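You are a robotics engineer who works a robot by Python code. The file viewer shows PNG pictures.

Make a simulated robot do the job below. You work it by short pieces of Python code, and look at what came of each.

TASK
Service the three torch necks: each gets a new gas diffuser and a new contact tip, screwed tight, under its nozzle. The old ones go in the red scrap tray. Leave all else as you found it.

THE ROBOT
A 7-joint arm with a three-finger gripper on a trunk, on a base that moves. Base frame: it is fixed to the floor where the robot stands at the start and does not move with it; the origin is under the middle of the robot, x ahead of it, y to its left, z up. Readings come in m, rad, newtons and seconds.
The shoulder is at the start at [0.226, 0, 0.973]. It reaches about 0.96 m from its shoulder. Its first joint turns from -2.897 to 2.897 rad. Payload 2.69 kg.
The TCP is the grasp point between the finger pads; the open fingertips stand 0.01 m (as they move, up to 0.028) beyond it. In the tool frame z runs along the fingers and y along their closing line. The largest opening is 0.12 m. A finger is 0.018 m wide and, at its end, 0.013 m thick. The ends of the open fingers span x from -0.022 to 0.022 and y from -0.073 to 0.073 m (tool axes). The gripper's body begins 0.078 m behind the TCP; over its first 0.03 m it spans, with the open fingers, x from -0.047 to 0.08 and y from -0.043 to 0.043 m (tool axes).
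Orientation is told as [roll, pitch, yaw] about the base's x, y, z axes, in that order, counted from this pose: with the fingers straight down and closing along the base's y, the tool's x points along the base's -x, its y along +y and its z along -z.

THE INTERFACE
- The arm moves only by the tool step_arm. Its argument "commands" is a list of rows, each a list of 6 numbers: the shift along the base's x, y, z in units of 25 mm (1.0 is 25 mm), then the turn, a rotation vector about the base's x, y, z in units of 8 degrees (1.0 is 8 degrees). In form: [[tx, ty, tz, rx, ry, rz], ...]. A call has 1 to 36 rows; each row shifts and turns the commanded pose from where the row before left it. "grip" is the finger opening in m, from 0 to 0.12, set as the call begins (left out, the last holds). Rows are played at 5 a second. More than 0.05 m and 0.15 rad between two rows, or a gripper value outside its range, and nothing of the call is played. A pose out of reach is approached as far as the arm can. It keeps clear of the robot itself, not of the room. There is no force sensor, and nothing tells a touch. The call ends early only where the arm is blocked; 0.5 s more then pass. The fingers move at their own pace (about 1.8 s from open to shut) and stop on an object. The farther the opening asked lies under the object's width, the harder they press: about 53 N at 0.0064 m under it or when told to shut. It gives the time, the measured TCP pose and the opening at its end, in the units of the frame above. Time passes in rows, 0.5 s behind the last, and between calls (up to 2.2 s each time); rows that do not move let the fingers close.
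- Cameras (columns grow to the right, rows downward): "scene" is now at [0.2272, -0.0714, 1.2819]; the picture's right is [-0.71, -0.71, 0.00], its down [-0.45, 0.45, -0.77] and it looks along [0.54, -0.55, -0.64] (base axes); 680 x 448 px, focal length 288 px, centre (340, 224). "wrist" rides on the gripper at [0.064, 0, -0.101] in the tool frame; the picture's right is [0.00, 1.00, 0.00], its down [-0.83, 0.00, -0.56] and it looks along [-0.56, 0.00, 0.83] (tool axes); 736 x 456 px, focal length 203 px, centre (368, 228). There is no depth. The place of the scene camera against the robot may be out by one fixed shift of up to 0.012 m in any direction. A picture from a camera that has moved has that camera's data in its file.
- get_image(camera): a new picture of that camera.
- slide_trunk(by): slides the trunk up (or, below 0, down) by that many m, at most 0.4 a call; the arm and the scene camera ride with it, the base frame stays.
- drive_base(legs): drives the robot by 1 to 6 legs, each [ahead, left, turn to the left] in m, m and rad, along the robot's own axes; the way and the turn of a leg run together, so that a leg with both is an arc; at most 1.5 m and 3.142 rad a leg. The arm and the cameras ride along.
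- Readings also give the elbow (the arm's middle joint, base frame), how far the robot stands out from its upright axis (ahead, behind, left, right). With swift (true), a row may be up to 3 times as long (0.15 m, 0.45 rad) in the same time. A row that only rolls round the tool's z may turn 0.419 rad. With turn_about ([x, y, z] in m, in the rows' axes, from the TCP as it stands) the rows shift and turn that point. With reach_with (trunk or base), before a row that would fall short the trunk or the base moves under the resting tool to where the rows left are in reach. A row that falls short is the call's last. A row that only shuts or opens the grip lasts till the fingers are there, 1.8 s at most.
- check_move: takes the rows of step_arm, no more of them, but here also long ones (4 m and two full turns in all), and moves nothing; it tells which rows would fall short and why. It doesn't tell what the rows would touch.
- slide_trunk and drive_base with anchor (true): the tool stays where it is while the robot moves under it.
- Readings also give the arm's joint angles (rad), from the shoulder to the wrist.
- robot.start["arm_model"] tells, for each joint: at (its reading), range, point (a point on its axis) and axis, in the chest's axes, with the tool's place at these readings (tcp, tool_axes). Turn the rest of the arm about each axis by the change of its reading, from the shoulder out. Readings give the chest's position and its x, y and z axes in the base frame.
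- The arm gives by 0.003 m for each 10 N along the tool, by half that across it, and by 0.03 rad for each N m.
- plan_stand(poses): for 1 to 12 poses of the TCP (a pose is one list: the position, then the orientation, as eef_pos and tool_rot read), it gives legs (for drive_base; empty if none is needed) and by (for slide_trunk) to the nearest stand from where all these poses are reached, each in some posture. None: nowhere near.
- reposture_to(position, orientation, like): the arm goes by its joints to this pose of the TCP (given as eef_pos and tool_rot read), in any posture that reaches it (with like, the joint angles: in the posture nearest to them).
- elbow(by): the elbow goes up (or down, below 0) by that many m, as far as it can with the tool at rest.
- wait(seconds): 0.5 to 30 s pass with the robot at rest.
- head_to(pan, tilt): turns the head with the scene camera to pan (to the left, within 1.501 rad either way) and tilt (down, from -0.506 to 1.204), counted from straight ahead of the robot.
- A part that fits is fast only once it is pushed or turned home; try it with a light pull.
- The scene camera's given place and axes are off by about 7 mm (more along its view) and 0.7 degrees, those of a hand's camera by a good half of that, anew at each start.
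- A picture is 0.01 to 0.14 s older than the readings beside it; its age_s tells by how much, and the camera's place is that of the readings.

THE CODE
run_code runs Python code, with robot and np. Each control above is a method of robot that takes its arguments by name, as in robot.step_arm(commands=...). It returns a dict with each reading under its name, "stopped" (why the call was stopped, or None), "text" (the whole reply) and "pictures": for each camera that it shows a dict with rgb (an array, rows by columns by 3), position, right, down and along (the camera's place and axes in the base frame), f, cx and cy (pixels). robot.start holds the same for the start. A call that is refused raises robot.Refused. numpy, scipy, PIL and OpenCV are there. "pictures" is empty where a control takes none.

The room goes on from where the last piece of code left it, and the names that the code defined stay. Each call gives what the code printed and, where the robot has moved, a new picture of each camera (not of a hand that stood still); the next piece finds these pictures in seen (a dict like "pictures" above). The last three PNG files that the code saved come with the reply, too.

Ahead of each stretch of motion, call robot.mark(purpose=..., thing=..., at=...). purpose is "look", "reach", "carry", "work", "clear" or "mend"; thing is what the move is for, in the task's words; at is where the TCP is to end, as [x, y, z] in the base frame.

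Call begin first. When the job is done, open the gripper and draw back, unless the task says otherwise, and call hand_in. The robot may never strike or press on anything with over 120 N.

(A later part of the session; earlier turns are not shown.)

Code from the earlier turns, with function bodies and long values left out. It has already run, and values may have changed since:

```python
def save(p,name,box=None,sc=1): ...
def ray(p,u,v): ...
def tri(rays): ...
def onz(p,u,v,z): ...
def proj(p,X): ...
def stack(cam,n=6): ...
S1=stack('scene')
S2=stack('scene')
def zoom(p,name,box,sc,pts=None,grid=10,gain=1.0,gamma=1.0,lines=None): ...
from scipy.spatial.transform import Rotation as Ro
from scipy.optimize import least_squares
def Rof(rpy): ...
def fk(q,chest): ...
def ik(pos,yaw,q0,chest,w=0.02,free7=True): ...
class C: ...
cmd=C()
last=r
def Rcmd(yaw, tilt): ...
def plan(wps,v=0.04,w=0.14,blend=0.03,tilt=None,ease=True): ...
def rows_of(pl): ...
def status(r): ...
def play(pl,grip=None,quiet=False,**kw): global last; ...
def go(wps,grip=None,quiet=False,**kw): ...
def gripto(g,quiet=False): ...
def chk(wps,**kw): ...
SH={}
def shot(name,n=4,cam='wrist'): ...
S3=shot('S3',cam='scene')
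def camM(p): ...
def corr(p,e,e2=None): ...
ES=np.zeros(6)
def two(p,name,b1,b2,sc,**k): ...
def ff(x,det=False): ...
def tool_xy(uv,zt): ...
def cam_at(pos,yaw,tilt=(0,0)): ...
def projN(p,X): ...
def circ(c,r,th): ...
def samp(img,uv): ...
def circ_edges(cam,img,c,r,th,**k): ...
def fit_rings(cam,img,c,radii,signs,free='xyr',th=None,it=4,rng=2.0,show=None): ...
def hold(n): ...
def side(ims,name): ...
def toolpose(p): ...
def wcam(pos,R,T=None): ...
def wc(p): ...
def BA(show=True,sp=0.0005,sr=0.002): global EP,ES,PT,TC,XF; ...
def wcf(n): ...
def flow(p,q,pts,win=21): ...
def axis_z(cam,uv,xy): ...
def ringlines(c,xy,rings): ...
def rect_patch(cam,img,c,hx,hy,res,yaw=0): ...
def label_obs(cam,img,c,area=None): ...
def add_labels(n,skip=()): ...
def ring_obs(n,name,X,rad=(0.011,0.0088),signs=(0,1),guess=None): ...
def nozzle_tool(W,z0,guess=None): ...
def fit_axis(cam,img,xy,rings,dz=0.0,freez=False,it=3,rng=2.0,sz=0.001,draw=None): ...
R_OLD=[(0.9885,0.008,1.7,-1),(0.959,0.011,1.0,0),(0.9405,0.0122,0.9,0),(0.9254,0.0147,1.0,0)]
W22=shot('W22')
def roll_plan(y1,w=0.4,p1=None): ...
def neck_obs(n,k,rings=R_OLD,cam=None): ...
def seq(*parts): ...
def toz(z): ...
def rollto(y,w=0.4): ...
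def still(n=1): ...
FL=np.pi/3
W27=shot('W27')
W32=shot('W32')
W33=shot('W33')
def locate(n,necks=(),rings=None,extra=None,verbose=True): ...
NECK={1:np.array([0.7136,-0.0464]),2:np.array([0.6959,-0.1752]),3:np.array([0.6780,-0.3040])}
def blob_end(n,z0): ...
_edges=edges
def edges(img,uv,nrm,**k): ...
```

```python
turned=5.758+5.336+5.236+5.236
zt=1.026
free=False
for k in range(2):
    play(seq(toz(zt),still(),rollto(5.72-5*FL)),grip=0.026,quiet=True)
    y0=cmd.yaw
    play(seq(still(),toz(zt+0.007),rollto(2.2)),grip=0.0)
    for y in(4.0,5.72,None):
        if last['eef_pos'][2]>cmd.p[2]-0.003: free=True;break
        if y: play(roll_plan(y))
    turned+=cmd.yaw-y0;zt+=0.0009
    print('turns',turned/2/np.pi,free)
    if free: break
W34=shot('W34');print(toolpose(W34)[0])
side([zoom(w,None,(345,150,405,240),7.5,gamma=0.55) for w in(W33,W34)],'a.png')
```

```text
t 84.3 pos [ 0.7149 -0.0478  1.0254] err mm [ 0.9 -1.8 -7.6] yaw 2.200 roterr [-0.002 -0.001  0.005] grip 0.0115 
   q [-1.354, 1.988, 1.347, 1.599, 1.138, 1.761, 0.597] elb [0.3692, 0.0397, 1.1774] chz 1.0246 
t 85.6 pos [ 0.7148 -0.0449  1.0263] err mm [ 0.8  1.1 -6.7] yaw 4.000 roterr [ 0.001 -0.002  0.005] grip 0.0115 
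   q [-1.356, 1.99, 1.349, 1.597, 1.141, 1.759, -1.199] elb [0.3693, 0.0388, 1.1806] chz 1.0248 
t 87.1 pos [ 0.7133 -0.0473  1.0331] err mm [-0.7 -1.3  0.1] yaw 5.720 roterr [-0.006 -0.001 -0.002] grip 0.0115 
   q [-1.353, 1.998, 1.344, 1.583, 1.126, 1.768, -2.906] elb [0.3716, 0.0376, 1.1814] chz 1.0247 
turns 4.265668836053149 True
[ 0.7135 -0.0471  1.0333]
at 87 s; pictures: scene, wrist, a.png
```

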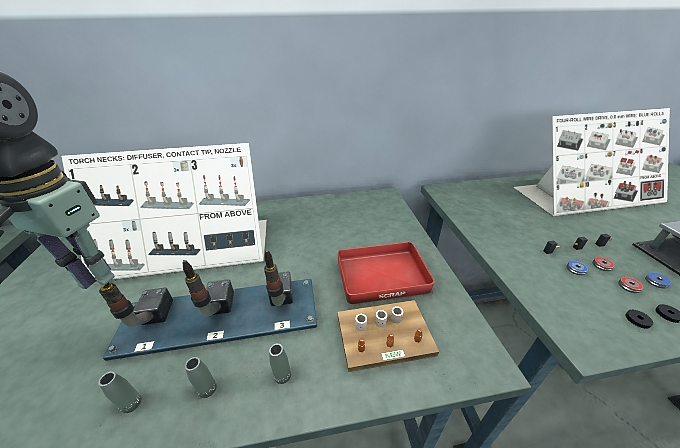

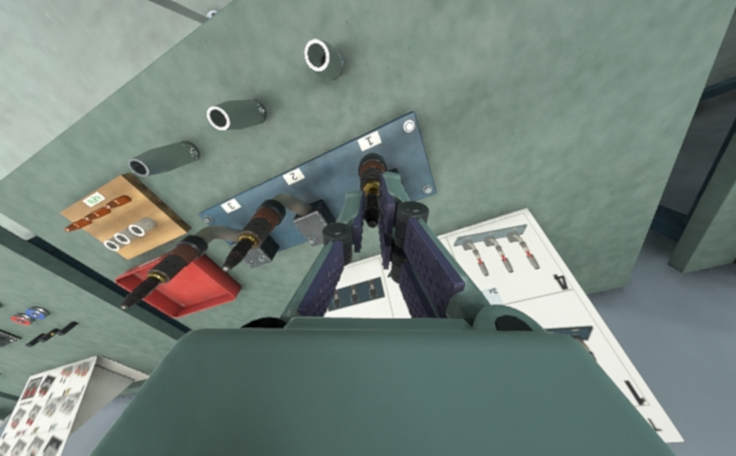

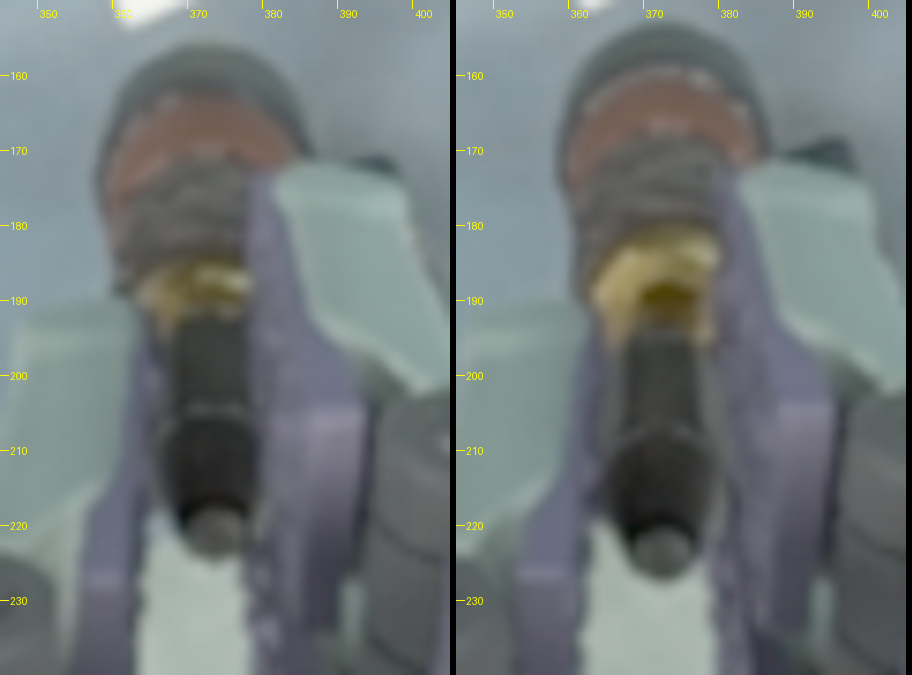

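```python
Sc=corr(S3,ES)
c3=wcf('W3');c4=wcf('W4')
print('rim',tri([ray(Sc,348.5,294),ray(c3,352.5,208.5),ray(c4,270.5,144)]),tri([ray(Sc,433,283),ray(c3,248.5,196),ray(c4,123,122)]),tri([ray(Sc,339,251.5),ray(c3,346.5,262.5),ray(c4,276,223)]),tri([ray(Sc,410.5,243),ray(c4,162,211)]))
for uv in[(343,260.5),(409,252.5)]: print('floor back',onz(Sc,*uv,0.823))
chest=np.array(last['chest position']);q=np.array(last['joint angles'])
for p,y in(((0.73,-0.50,1.06),3.3),((0.73,-0.50,0.866),3.3),((0.75,-0.56,0.866),3.3)):
    q,e,el=ik(np.array(p),y,q,chest);print(q.round(2),el)
```

```text
rim (array([ 0.6881, -0.4509,  0.8452]), [0.0040310401657202045, 0.003011251735349292, 0.005853632675707985]) (array([ 0.6583, -0.6415,  0.8522]), [0.0005468912048379834, 0.0019947483096086783, 0.0015198034229833225]) (array([ 0.8251, -0.4719,  0.8493]), [0.0031488113188959054, 0.00017882764498469518, 0.0033258385144955393]) (array([ 0.7973, -0.6624,  0.8531]), [0.0002476726123864496, 0.0002476726123863792])
floor back [ 0.82   -0.4828  0.823 ]
floor back [ 0.7939 -0.6605  0.823 ]
[-0.38  2.08  1.4   1.46  1.07  1.77 -1.34] [ 0.569  -0.1884  1.2063]
[-0.42  1.84  1.61  1.73  1.31  1.49 -1.45] [ 0.5992 -0.1632  1.1199]
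[-0.23  1.82  1.64  1.53  1.31  1.51 -1.44] [ 0.615  -0.2245  1.1126]
at 87 s; pictures: none, as the robot has not moved
```

```python
robot.mark(purpose="carry",thing="old contact tip of neck 1",at=[0.772,-0.53,0.867])
wp=[(cmd.p[0],cmd.p[1],1.05,5.70,0.015),(cmd.p[0],cmd.p[1],1.09,5.45),(0.765,-0.47,1.08,3.75),(0.772,-0.53,0.96,3.2)]
t=robot.check_move(commands=rows_of(plan(wp)))['text'];print(t);assert t.startswith('every')
go(wp)
W35=shot('W35');S35=shot('S35',cam='scene')
zoom(S35,'a.png',(60,180,450,340),3.5)
```

```text
every row is in reach
t 91.9 pos [ 0.7716 -0.531   0.9608] err mm [-0.4 -1.   0.8] yaw 3.200 roterr [0.005 0.004 0.002] grip 0.0 
   q [-0.26, 1.82, 1.412, 1.408, 1.344, 1.768, -1.258] elb [0.6115, -0.2185, 1.1191] chz 1.0248
at 92 s; pictures: scene, wrist, a.png
```

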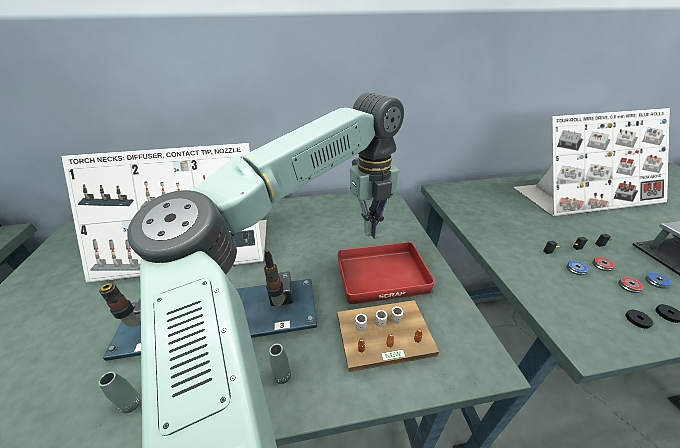

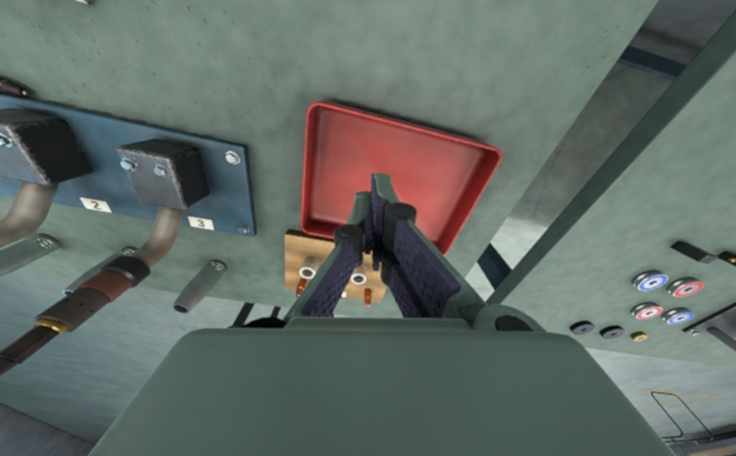

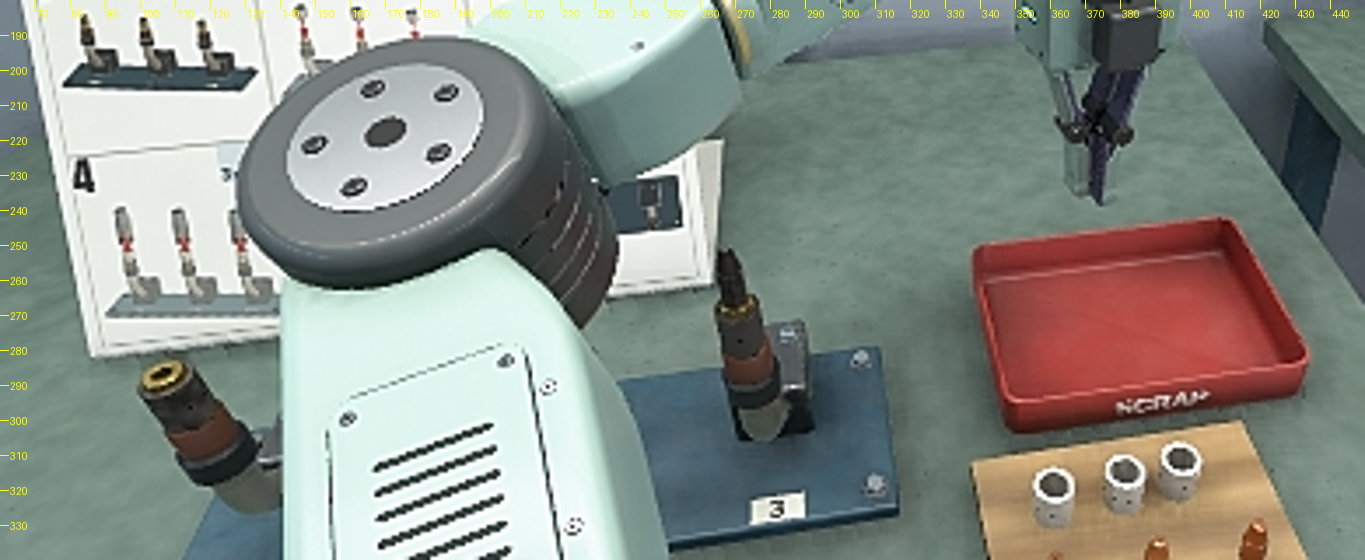

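```python
zoom(W35,'a.png',(0,50,130,150),9,gamma=0.75)
zoom(W35,'b.png',(320,160,440,290),8,gamma=0.55)
c=wc(W35)
for uv in[(0,82),(28,94)]: print(onz(c,*uv,0.826))
```

```text
[ 0.8186 -0.1609  0.826 ]
[ 0.8102 -0.1803  0.826 ]
at 92 s; pictures: a.png, b.png
```

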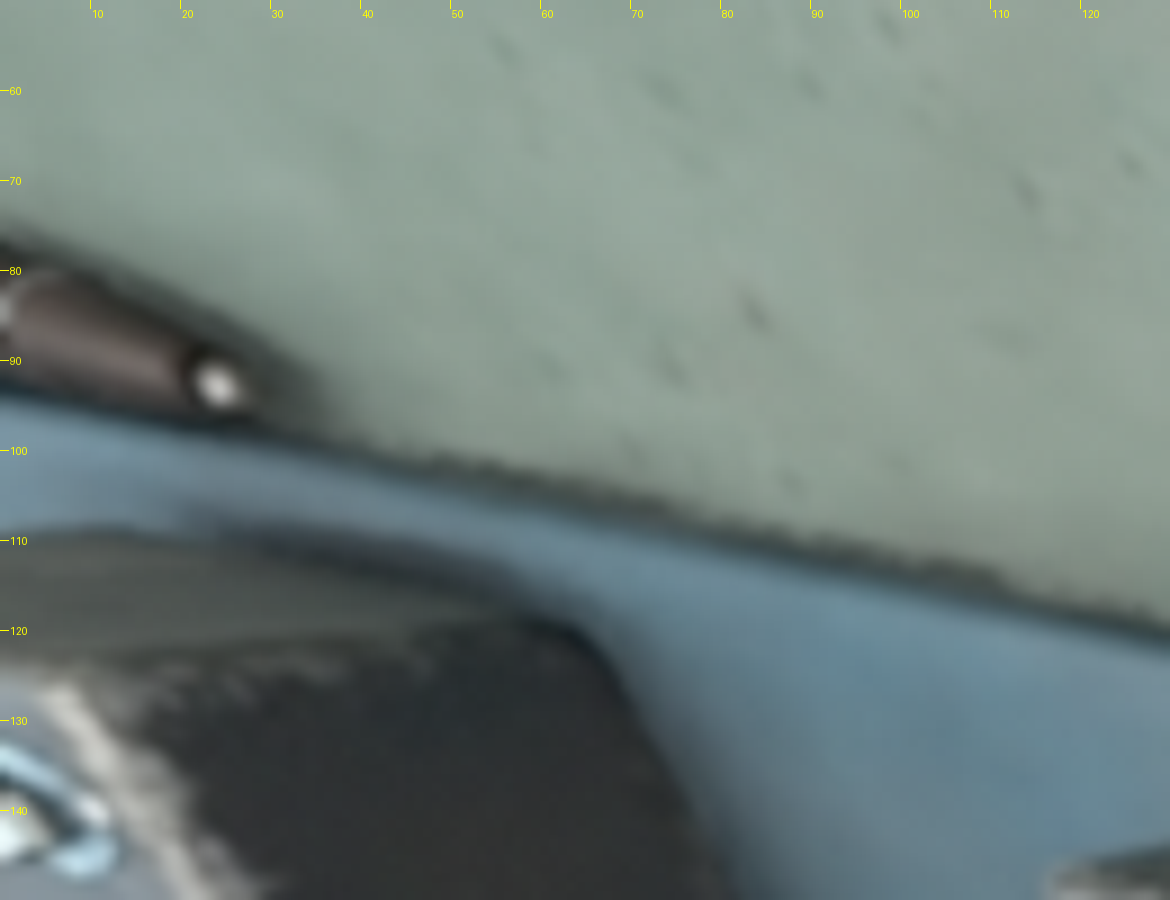

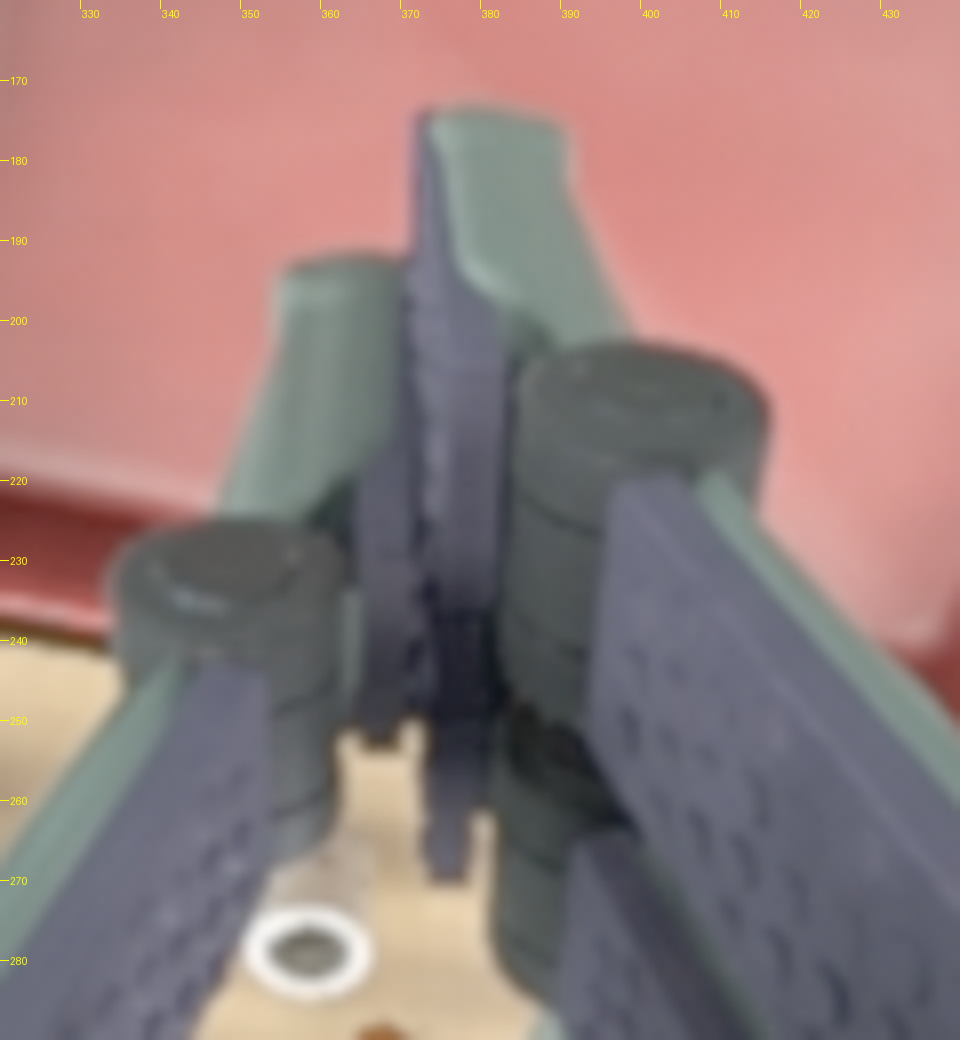

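```python
def zoomc(p,box,sc,lo=20,hi=130,lines=None):
    q=dict(p);q['rgb']=np.clip((np.asarray(p['rgb'],float)-lo)/(hi-lo),0,1)*255
    return zoom(q,None,box,sc,gamma=0.7,lines=lines)
side([zoomc(SH[n],(352,180,396,262),10.3) for n in('W22','W25','W28')],'a.png')
side([zoomc(SH[n],(352,180,396,262),10.3) for n in('W30','W33','W34')],'b.png')
c=wcf('W22') if 'W22' in EP else wc(W22)
for uv in[(262,253),(473,257)]: print('card foot',onz(c,*uv,0.8205))
print('card top',tri([ray(corr(S2,ES),248,143),ray(corr(S1,ES),349,107.5)]),tri([ray(corr(S2,ES),63,156),ray(corr(S1,ES),186,116)]))
c=wcf('W24')
for uv in[(313,46.5),(670,51.5)]: print('plate back',onz(c,*uv,0.8313))
```

```text
card foot [ 0.8838 -0.2848  0.8205]
card foot [0.9471 0.132  0.8205]
card top (array([ 1.0212, -0.3041,  1.0878]), [3.444474194141043e-05, 3.444474194124539e-05]) (array([1.095 , 0.1089, 1.0825]), [0.001577302636558738, 0.0015773026365592043])
plate back [0.831  0.0062 0.8313]
plate back [ 0.7777 -0.3834  0.8313]
at 92 s; pictures: a.png, b.png
```

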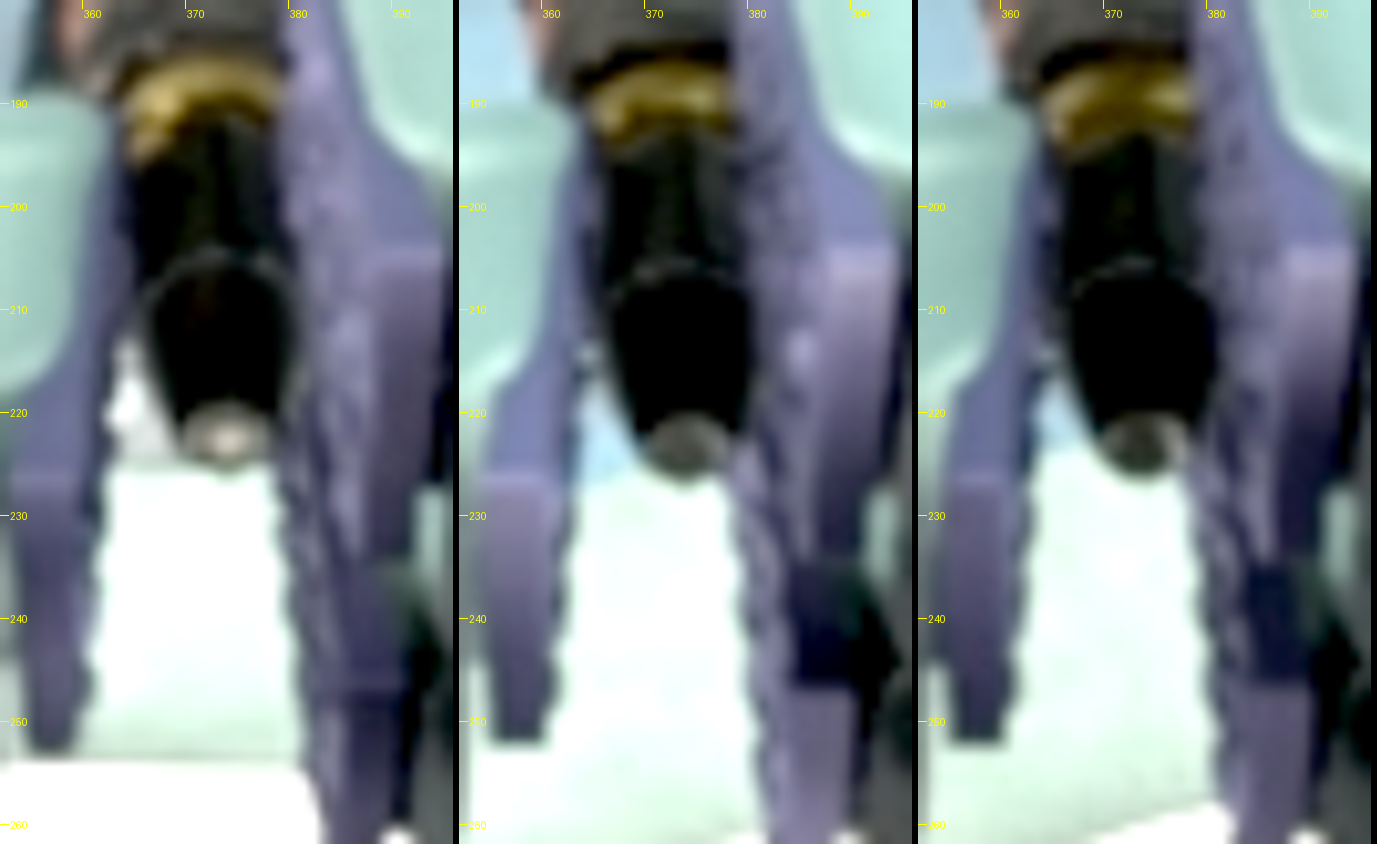

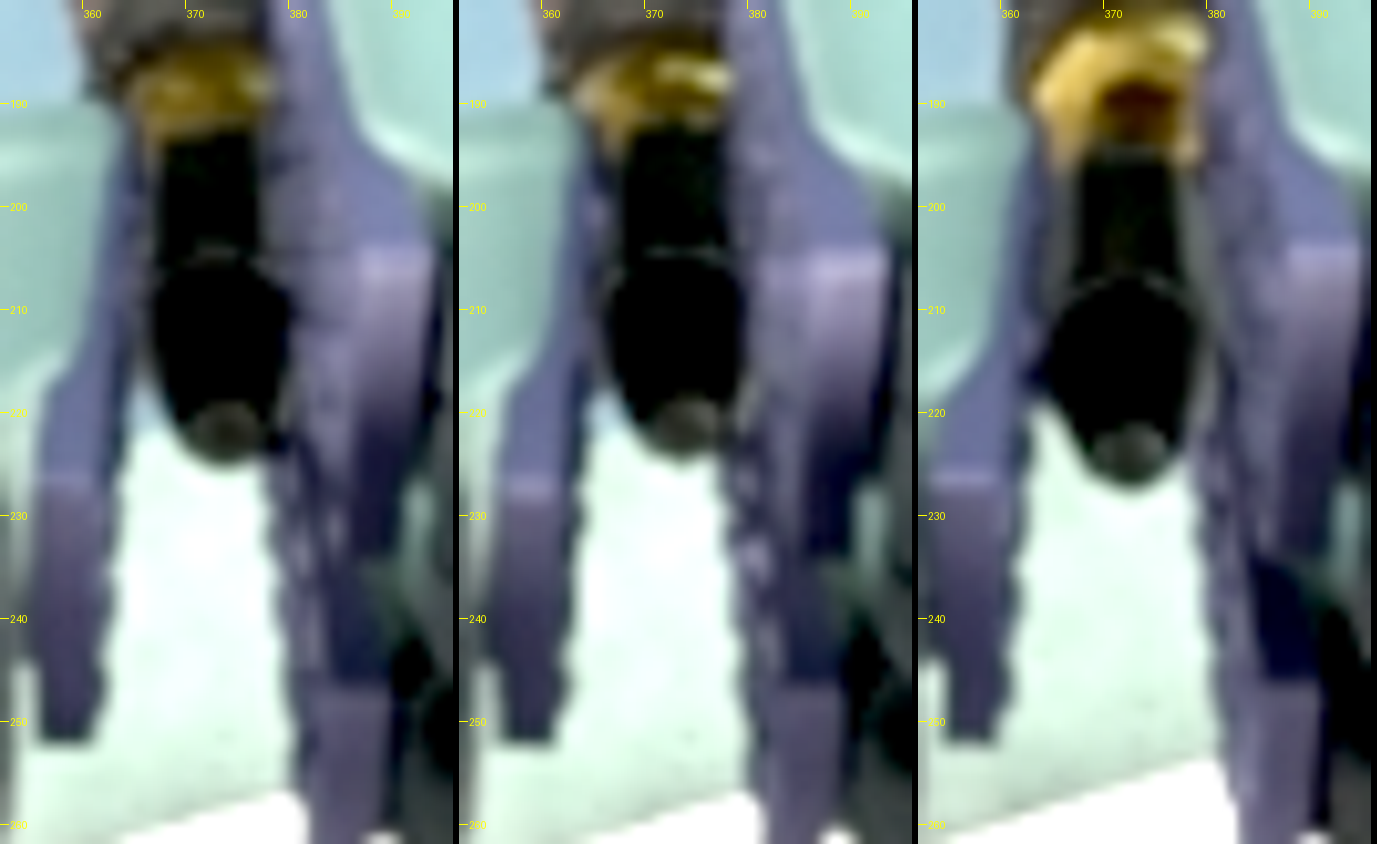

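```python
def okgo(wp,grip=None,quiet=False,**kw):
    pl=plan(wp,**kw);t=robot.check_move(commands=rows_of(pl)[:36])['text']
    assert t.startswith('every'),t
    return play(pl,grip,quiet)
robot.mark(purpose="mend",thing="fallen old contact tip of neck 1",at=[0.83,-0.16,0.85])
okgo([(0.785,-0.48,1.04,3.15),(0.83,-0.19,1.04,3.0),(0.832,-0.16,0.94,3.0)],grip=0.06,blend=0.05)
W36=shot('W36');S36=shot('S36',cam='scene');print(toolpose(W36)[0])
zoom(W36,'a.png',(300,110,440,230),9,gamma=0.7)
zoom(S36,'b.png',(60,150,330,360),4.5)
```

```text
t 95.2 pos [ 0.8315 -0.1596  0.9401] err mm [-0.5  0.4  0.1] yaw 3.000 roterr [ 0.001 -0.    -0.003] grip 0.0605 
   q [-0.925, 1.787, 1.429, 1.407, 1.379, 1.744, -0.377] elb [0.5063, -0.0168, 1.1085] chz 1.0252 
[ 0.8315 -0.1602  0.9407]
at 95 s; pictures: scene, wrist, a.png, b.png
```

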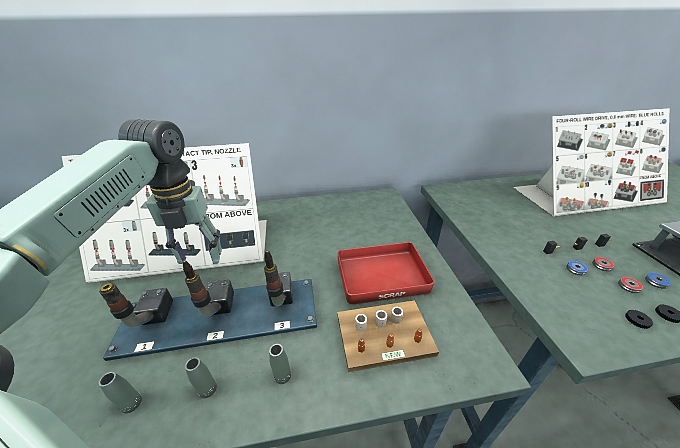

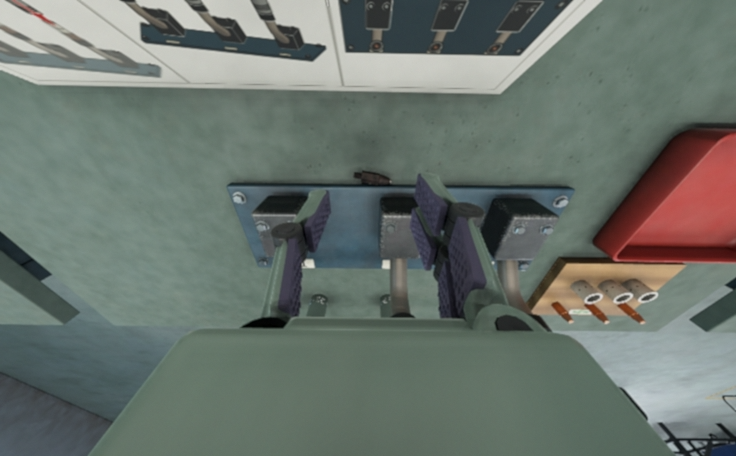

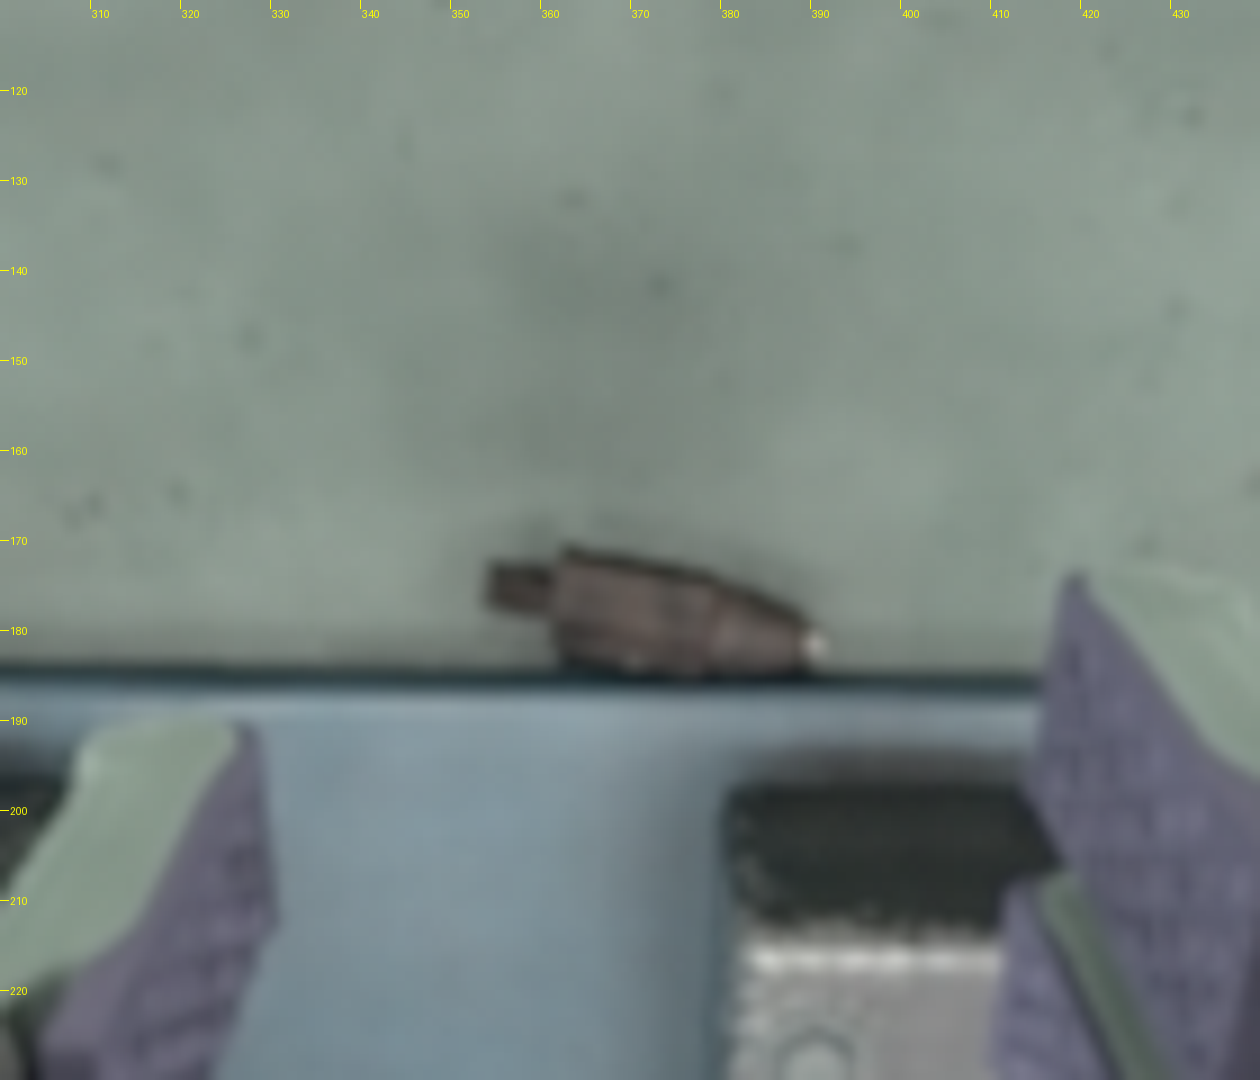

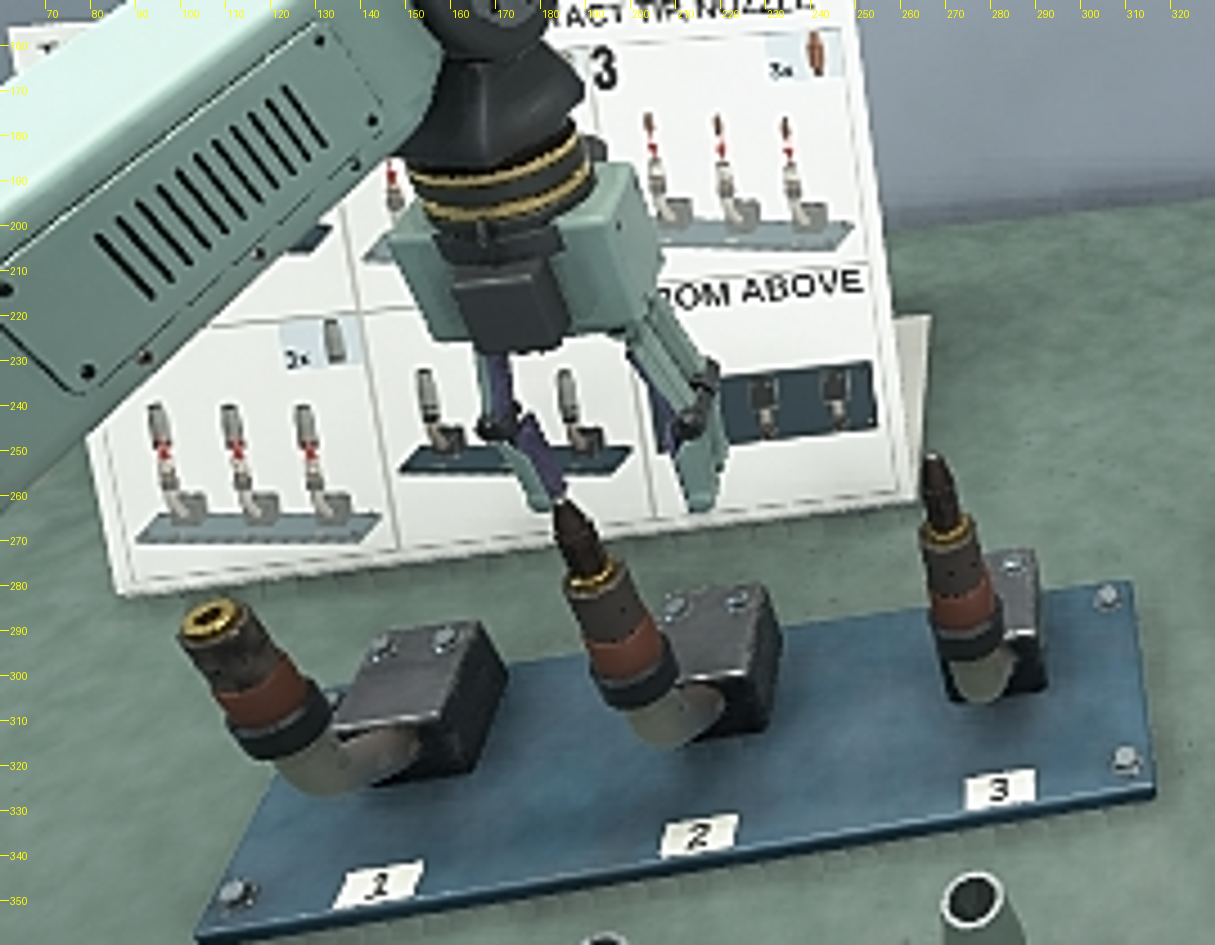

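```python
c=wc(W36)
E0=onz(c,305,187.0,0.8313);E1=onz(c,412,188.3,0.8313);print(E0,E1,onz(c,305,183.6,0.8205),onz(c,412,184.9,0.8205))
eu=(E0-E1)[:2];eu/=np.linalg.norm(eu);en=np.array([eu[1],-eu[0]]);print(eu,en)
for nm,uv in dict(stud=(353.8,174.8),hexrear=(361.8,176.3),hexfront=(379,179.3),nose=(389.5,181.3),blob=(392,181.7),studlo=(357,178.3),studhi=(357,172.3)).items():
    X=onz(c,*uv,0.8258);print(nm,X,'from edge %.1f along %.1f'%((X[:2]-E0[:2])@en*1000,(X[:2]-E0[:2])@eu*1000))
print('block',[((onz(c,*uv,0.8313)[:2]-E0[:2])@np.array([en,eu]).T*1000).round(1) for uv in[(382,197.3),(410,197.5)]])
```

```text
[ 0.8193 -0.0833  0.8313] [ 0.8024 -0.2033  0.8313] [ 0.8194 -0.0804  0.8205] [ 0.8019 -0.2051  0.8205]
[0.1392 0.9903] [ 0.9903 -0.1392]
stud [ 0.8244 -0.1398  0.8258] from edge 12.9 along -55.3
hexrear [ 0.8215 -0.1484  0.8258] from edge 11.3 along -64.2
hexfront [ 0.8156 -0.1673  0.8258] from edge 8.1 along -83.7
nose [ 0.8117 -0.1789  0.8258] from edge 5.9 along -95.7
blob [ 0.8109 -0.1817  0.8258] from edge 5.4 along -98.6
studlo [ 0.8199 -0.1427  0.8258] from edge 8.9 along -58.8
studhi [ 0.8267 -0.1438  0.8258] from edge 15.8 along -58.9
block [array([-11.6, -87.8]), array([ -11.4, -120.3])]
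at 95 s; pictures: none, as the robot has not moved
```

```python
H=E0[:2]+(-0.0742)*eu+0.0195*en;print(H)
okgo([(H[0],H[1],0.90,3.176),(H[0],H[1],0.864,3.176,0.015)],grip=0.054)
W37=shot('W37');P,R=toolpose(W37);print(P)
def feat37(W,uvs):
    c=wc(W);P,R=toolpose(W)
    for nm,(u,v,z) in uvs.items(): print(nm,(R.T@(onz(c,u,v,z)-P)*1000).round(1))
zoom(W37,'a.png',(310,160,440,250),10,gamma=0.6)
```

```text
[ 0.8282 -0.1595]
t 96.6 pos [ 0.8265 -0.1597  0.8636] err mm [-1.7 -0.2 -0.4] yaw 3.176 roterr [ 0.005  0.001 -0.001] grip 0.0543 
   q [-0.955, 1.7, 1.52, 1.496, 1.447, 1.632, -0.586] elb [0.5042, 0.0001, 1.0754] chz 1.0252 
[ 0.8265 -0.1601  0.8639]
at 97 s; pictures: scene, wrist, a.png
```

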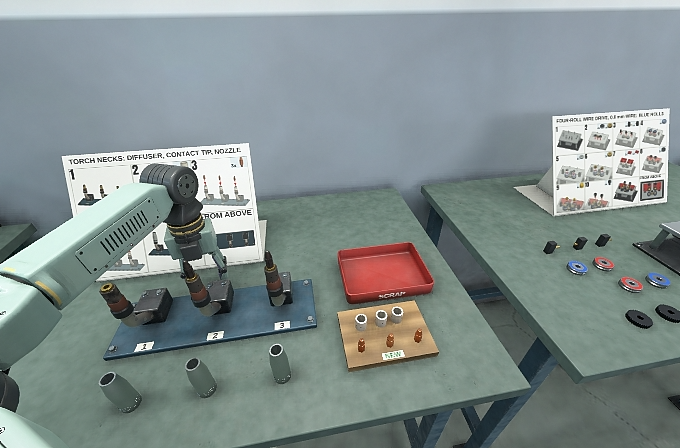

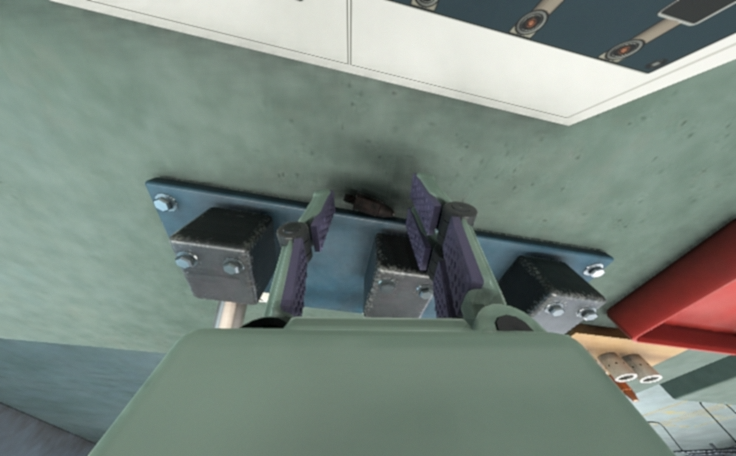

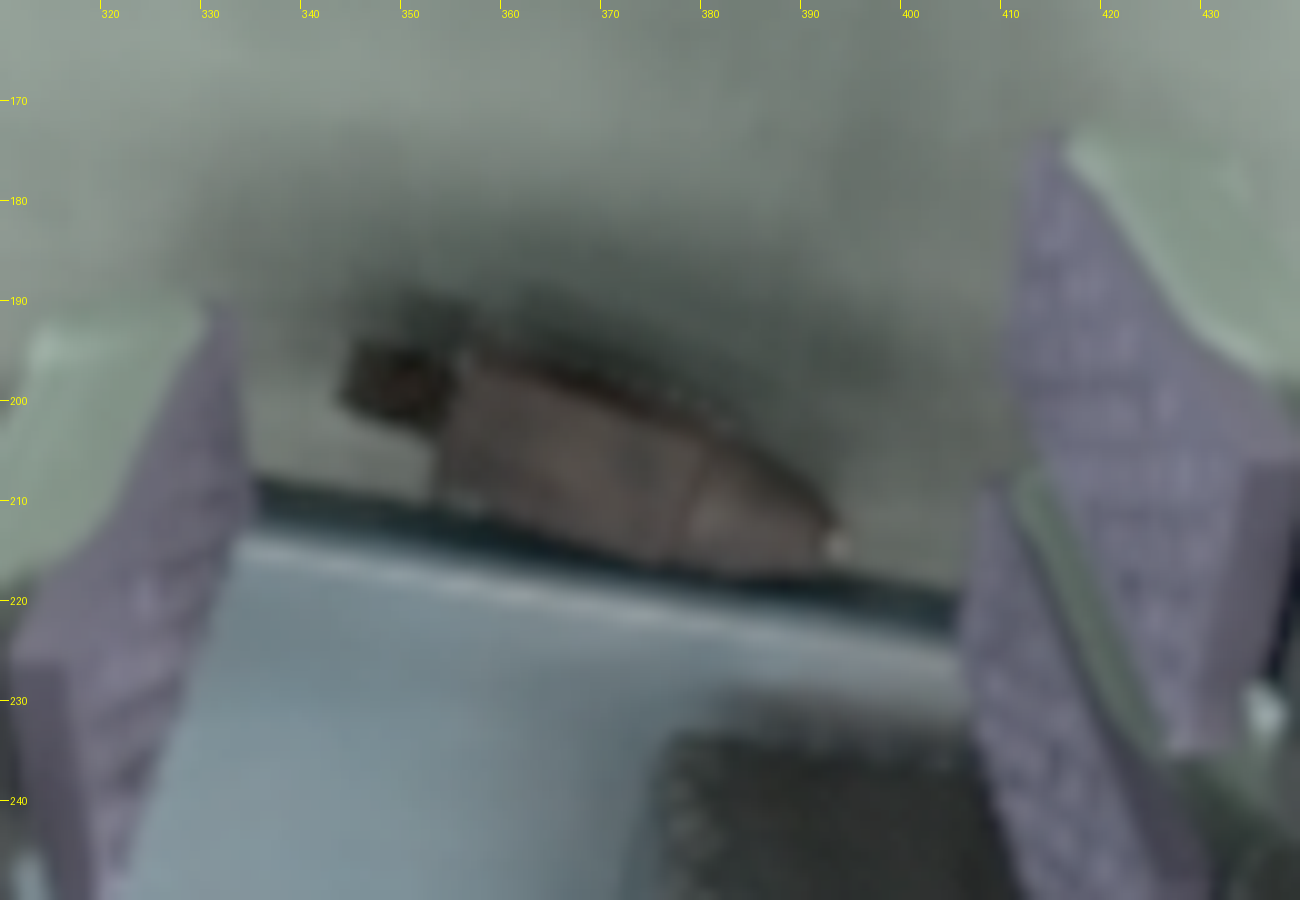

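```python
feat37(W37,dict(stud=(344.5,197,0.8258),nose=(392.5,214,0.8258),blob=(395.5,214.7,0.8258),eL=(336,213.3,0.8313),eR=(405,224.2,0.8313),ebL=(336,207.6,0.8205),ebR=(405,219.2,0.8205)))
c36=wc(W36);c37=wc(W37)
print(tri([ray(c36,353.8,174.8),ray(c37,344.5,197)]),tri([ray(c36,390.5,181.5),ray(c37,393.5,214.3)]))
```

```text
stud [ -1.3 -21.3  38.2]
nose [-15.9  17.4  38. ]
blob [-16.5  19.9  38. ]
eL [-12.9 -28.   32.7]
eR [-22.1  27.5  32.5]
ebL [-13.6 -29.6  43.5]
ebR [-23.8  29.3  43.3]
(array([ 0.824 , -0.1392,  0.8249]), [0.0005135913195374147, 0.0005135913195373986]) (array([ 0.8104, -0.1795,  0.8241]), [0.0006407344651396053, 0.0006407344651395368])
at 97 s; pictures: none, as the robot has not moved
```

```python
p=cmd.p+R@np.array([0.0015,-0.0012,0])
play(plan([(p[0],p[1],0.860,3.176,0.006),(p[0],p[1],0.8495,3.176,0.006)]))
W38=shot('W38');P,R=toolpose(W38);print(P)
zoom(W38,'a.png',(310,160,440,250),10,gamma=0.6)
```

```text
t 97.7 pos [ 0.8282 -0.1584  0.8497] err mm [-1.5 -0.2  0.2] yaw 3.176 roterr [ 0.005  0.001 -0.001] grip 0.0543 
   q [-0.953, 1.682, 1.539, 1.492, 1.464, 1.614, -0.581] elb [0.5025, -0.0011, 1.0709] chz 1.0252 
[ 0.8289 -0.1586  0.8498]
at 98 s; pictures: scene, wrist, a.png
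```

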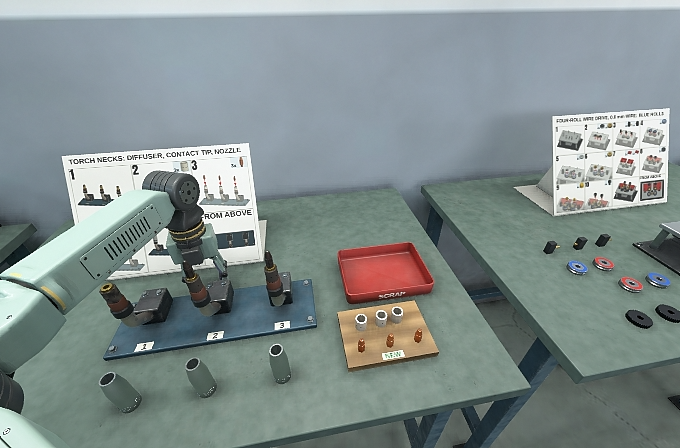

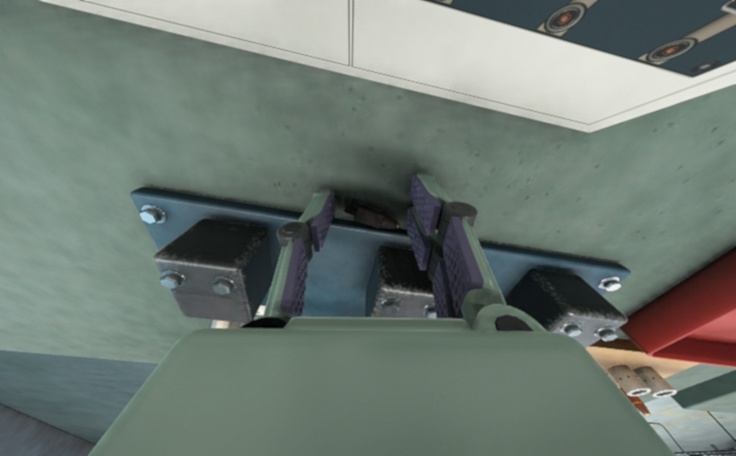

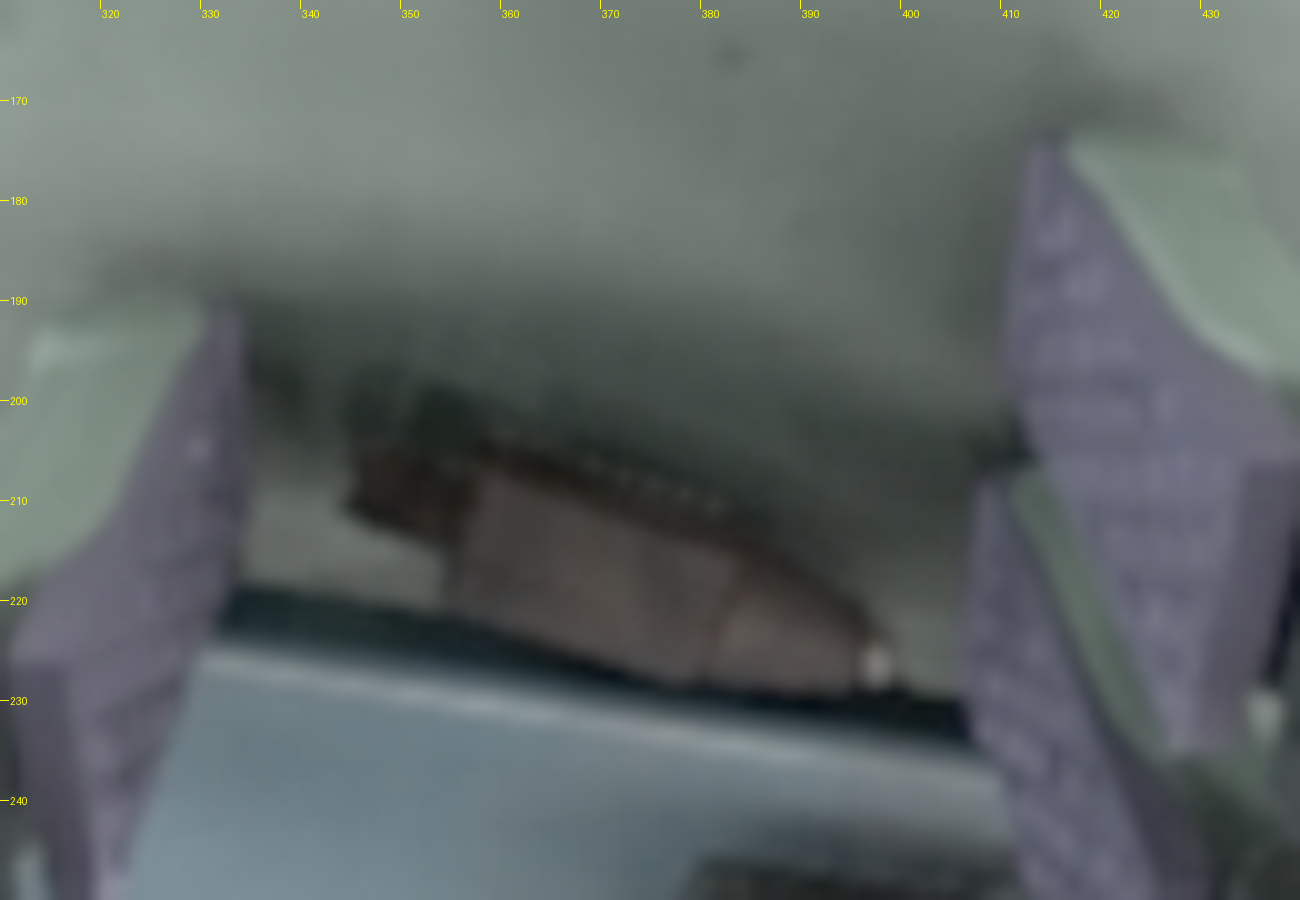

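```python
feat37(W38,dict(stud=(345.5,208,0.8255),blob=(398.5,226.8,0.8255),eL=(333,224.3,0.8313),eR=(405,235.5,0.8313)))
p=cmd.p+R@np.array([-0.0007,0,-0.0])+[0,0,-0.0005]
play([(p,cmd.yaw,cmd.tilt)]*3,grip=0.038)
W39=shot('W39')
a=zoom(W39,None,(320,170,430,250),6,gamma=0.6)
if last['grip_width']>0.0385:
    go([(p[0]+0.002,p[1],0.872,cmd.yaw)],v=0.008)
W40=shot('W40')
side([a,zoom(W40,None,(320,170,430,250),6,gamma=0.6)],'a.png')
```

```text
stud [ -3.6 -19.2  24.4]
blob [-19.3  21.   24.2]
eL [-14.2 -28.4  18.7]
eR [-23.3  25.6  18.4]
t 99.1 pos [ 0.8281 -0.1582  0.8497] err mm [-0.9  0.   0.7] yaw 3.176 roterr [ 0.005  0.001 -0.001] grip 0.0411 
   q [-0.953, 1.682, 1.539, 1.492, 1.464, 1.614, -0.581] elb [0.5025, -0.0011, 1.0709] chz 1.0258 
t 100.6 pos [ 0.8294 -0.1604  0.8731] err mm [-1.6 -2.2  1.1] yaw 3.176 roterr [ 0.005  0.001 -0.001] grip 0.0411 
   q [-0.944, 1.712, 1.515, 1.473, 1.438, 1.642, -0.574] elb [0.506, -0.0039, 1.075] chz 1.0257
at 101 s; pictures: scene, wrist, a.png
```

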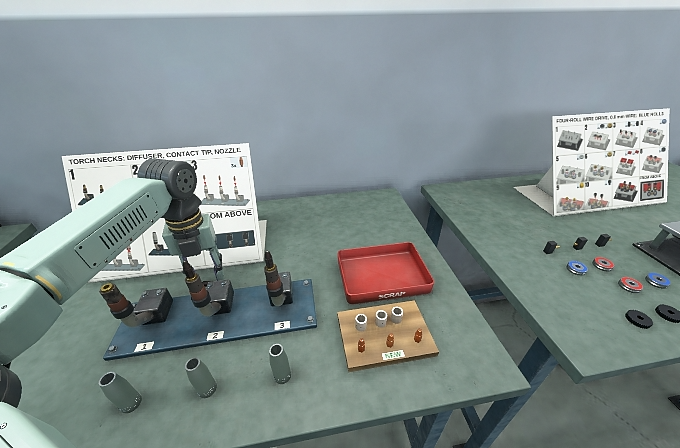

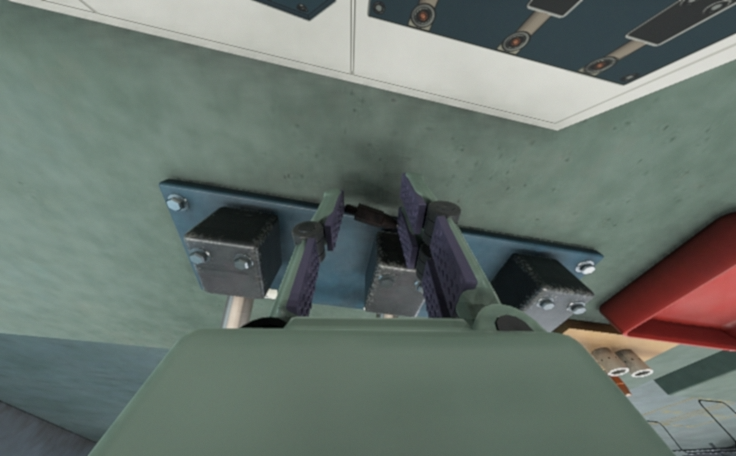

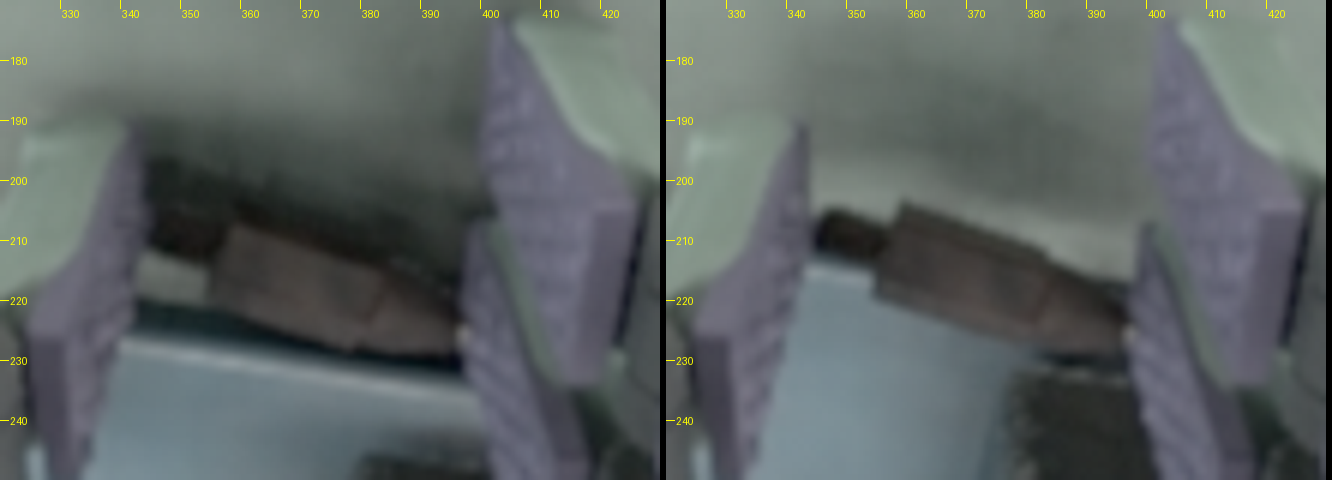

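```python
robot.mark(purpose="mend",thing="fallen old contact tip of neck 1",at=[0.772,-0.53,0.855])
okgo([(cmd.p[0],cmd.p[1],1.0,3.15,0.03),(0.80,-0.42,1.0,3.05,0.035),(0.772,-0.53,0.97,3.0,0.03)],blend=0.05)
last=robot.elbow(by=0.07);status(last)
okgo([(0.772,-0.53,0.90,3.0,0.03)])
W41=shot('W41')
```

```text
t 104.5 pos [ 0.7691 -0.5315  0.9689] err mm [-2.9 -1.5 -1.1] yaw 3.000 roterr [0.004 0.004 0.005] grip 0.0411 
   q [-0.271, 1.904, 1.484, 1.405, 1.253, 1.71, -1.04] elb [0.6018, -0.2168, 1.1439] chz 1.025 
t 105.6 pos [ 0.7694 -0.5316  0.9685] err mm [-2.6 -1.6 -1.5] yaw 3.000 roterr [ 0.002  0.001 -0.005] grip 0.0411 
   q [-0.258, 2.129, 1.759, 1.408, 0.99, 1.503, -0.935] elb [0.574, -0.2285, 1.2108] chz 1.0253 
t 106.8 pos [ 0.7711 -0.5332  0.8984] err mm [-0.9 -3.2 -1.6] yaw 3.000 roterr [ 0.002  0.001 -0.005] grip 0.0411 
   q [-0.281, 1.925, 1.677, 1.482, 1.21, 1.504, -1.03] elb [0.6023, -0.2111, 1.1452] chz 1.0245
at 107 s; pictures: scene, wrist
```

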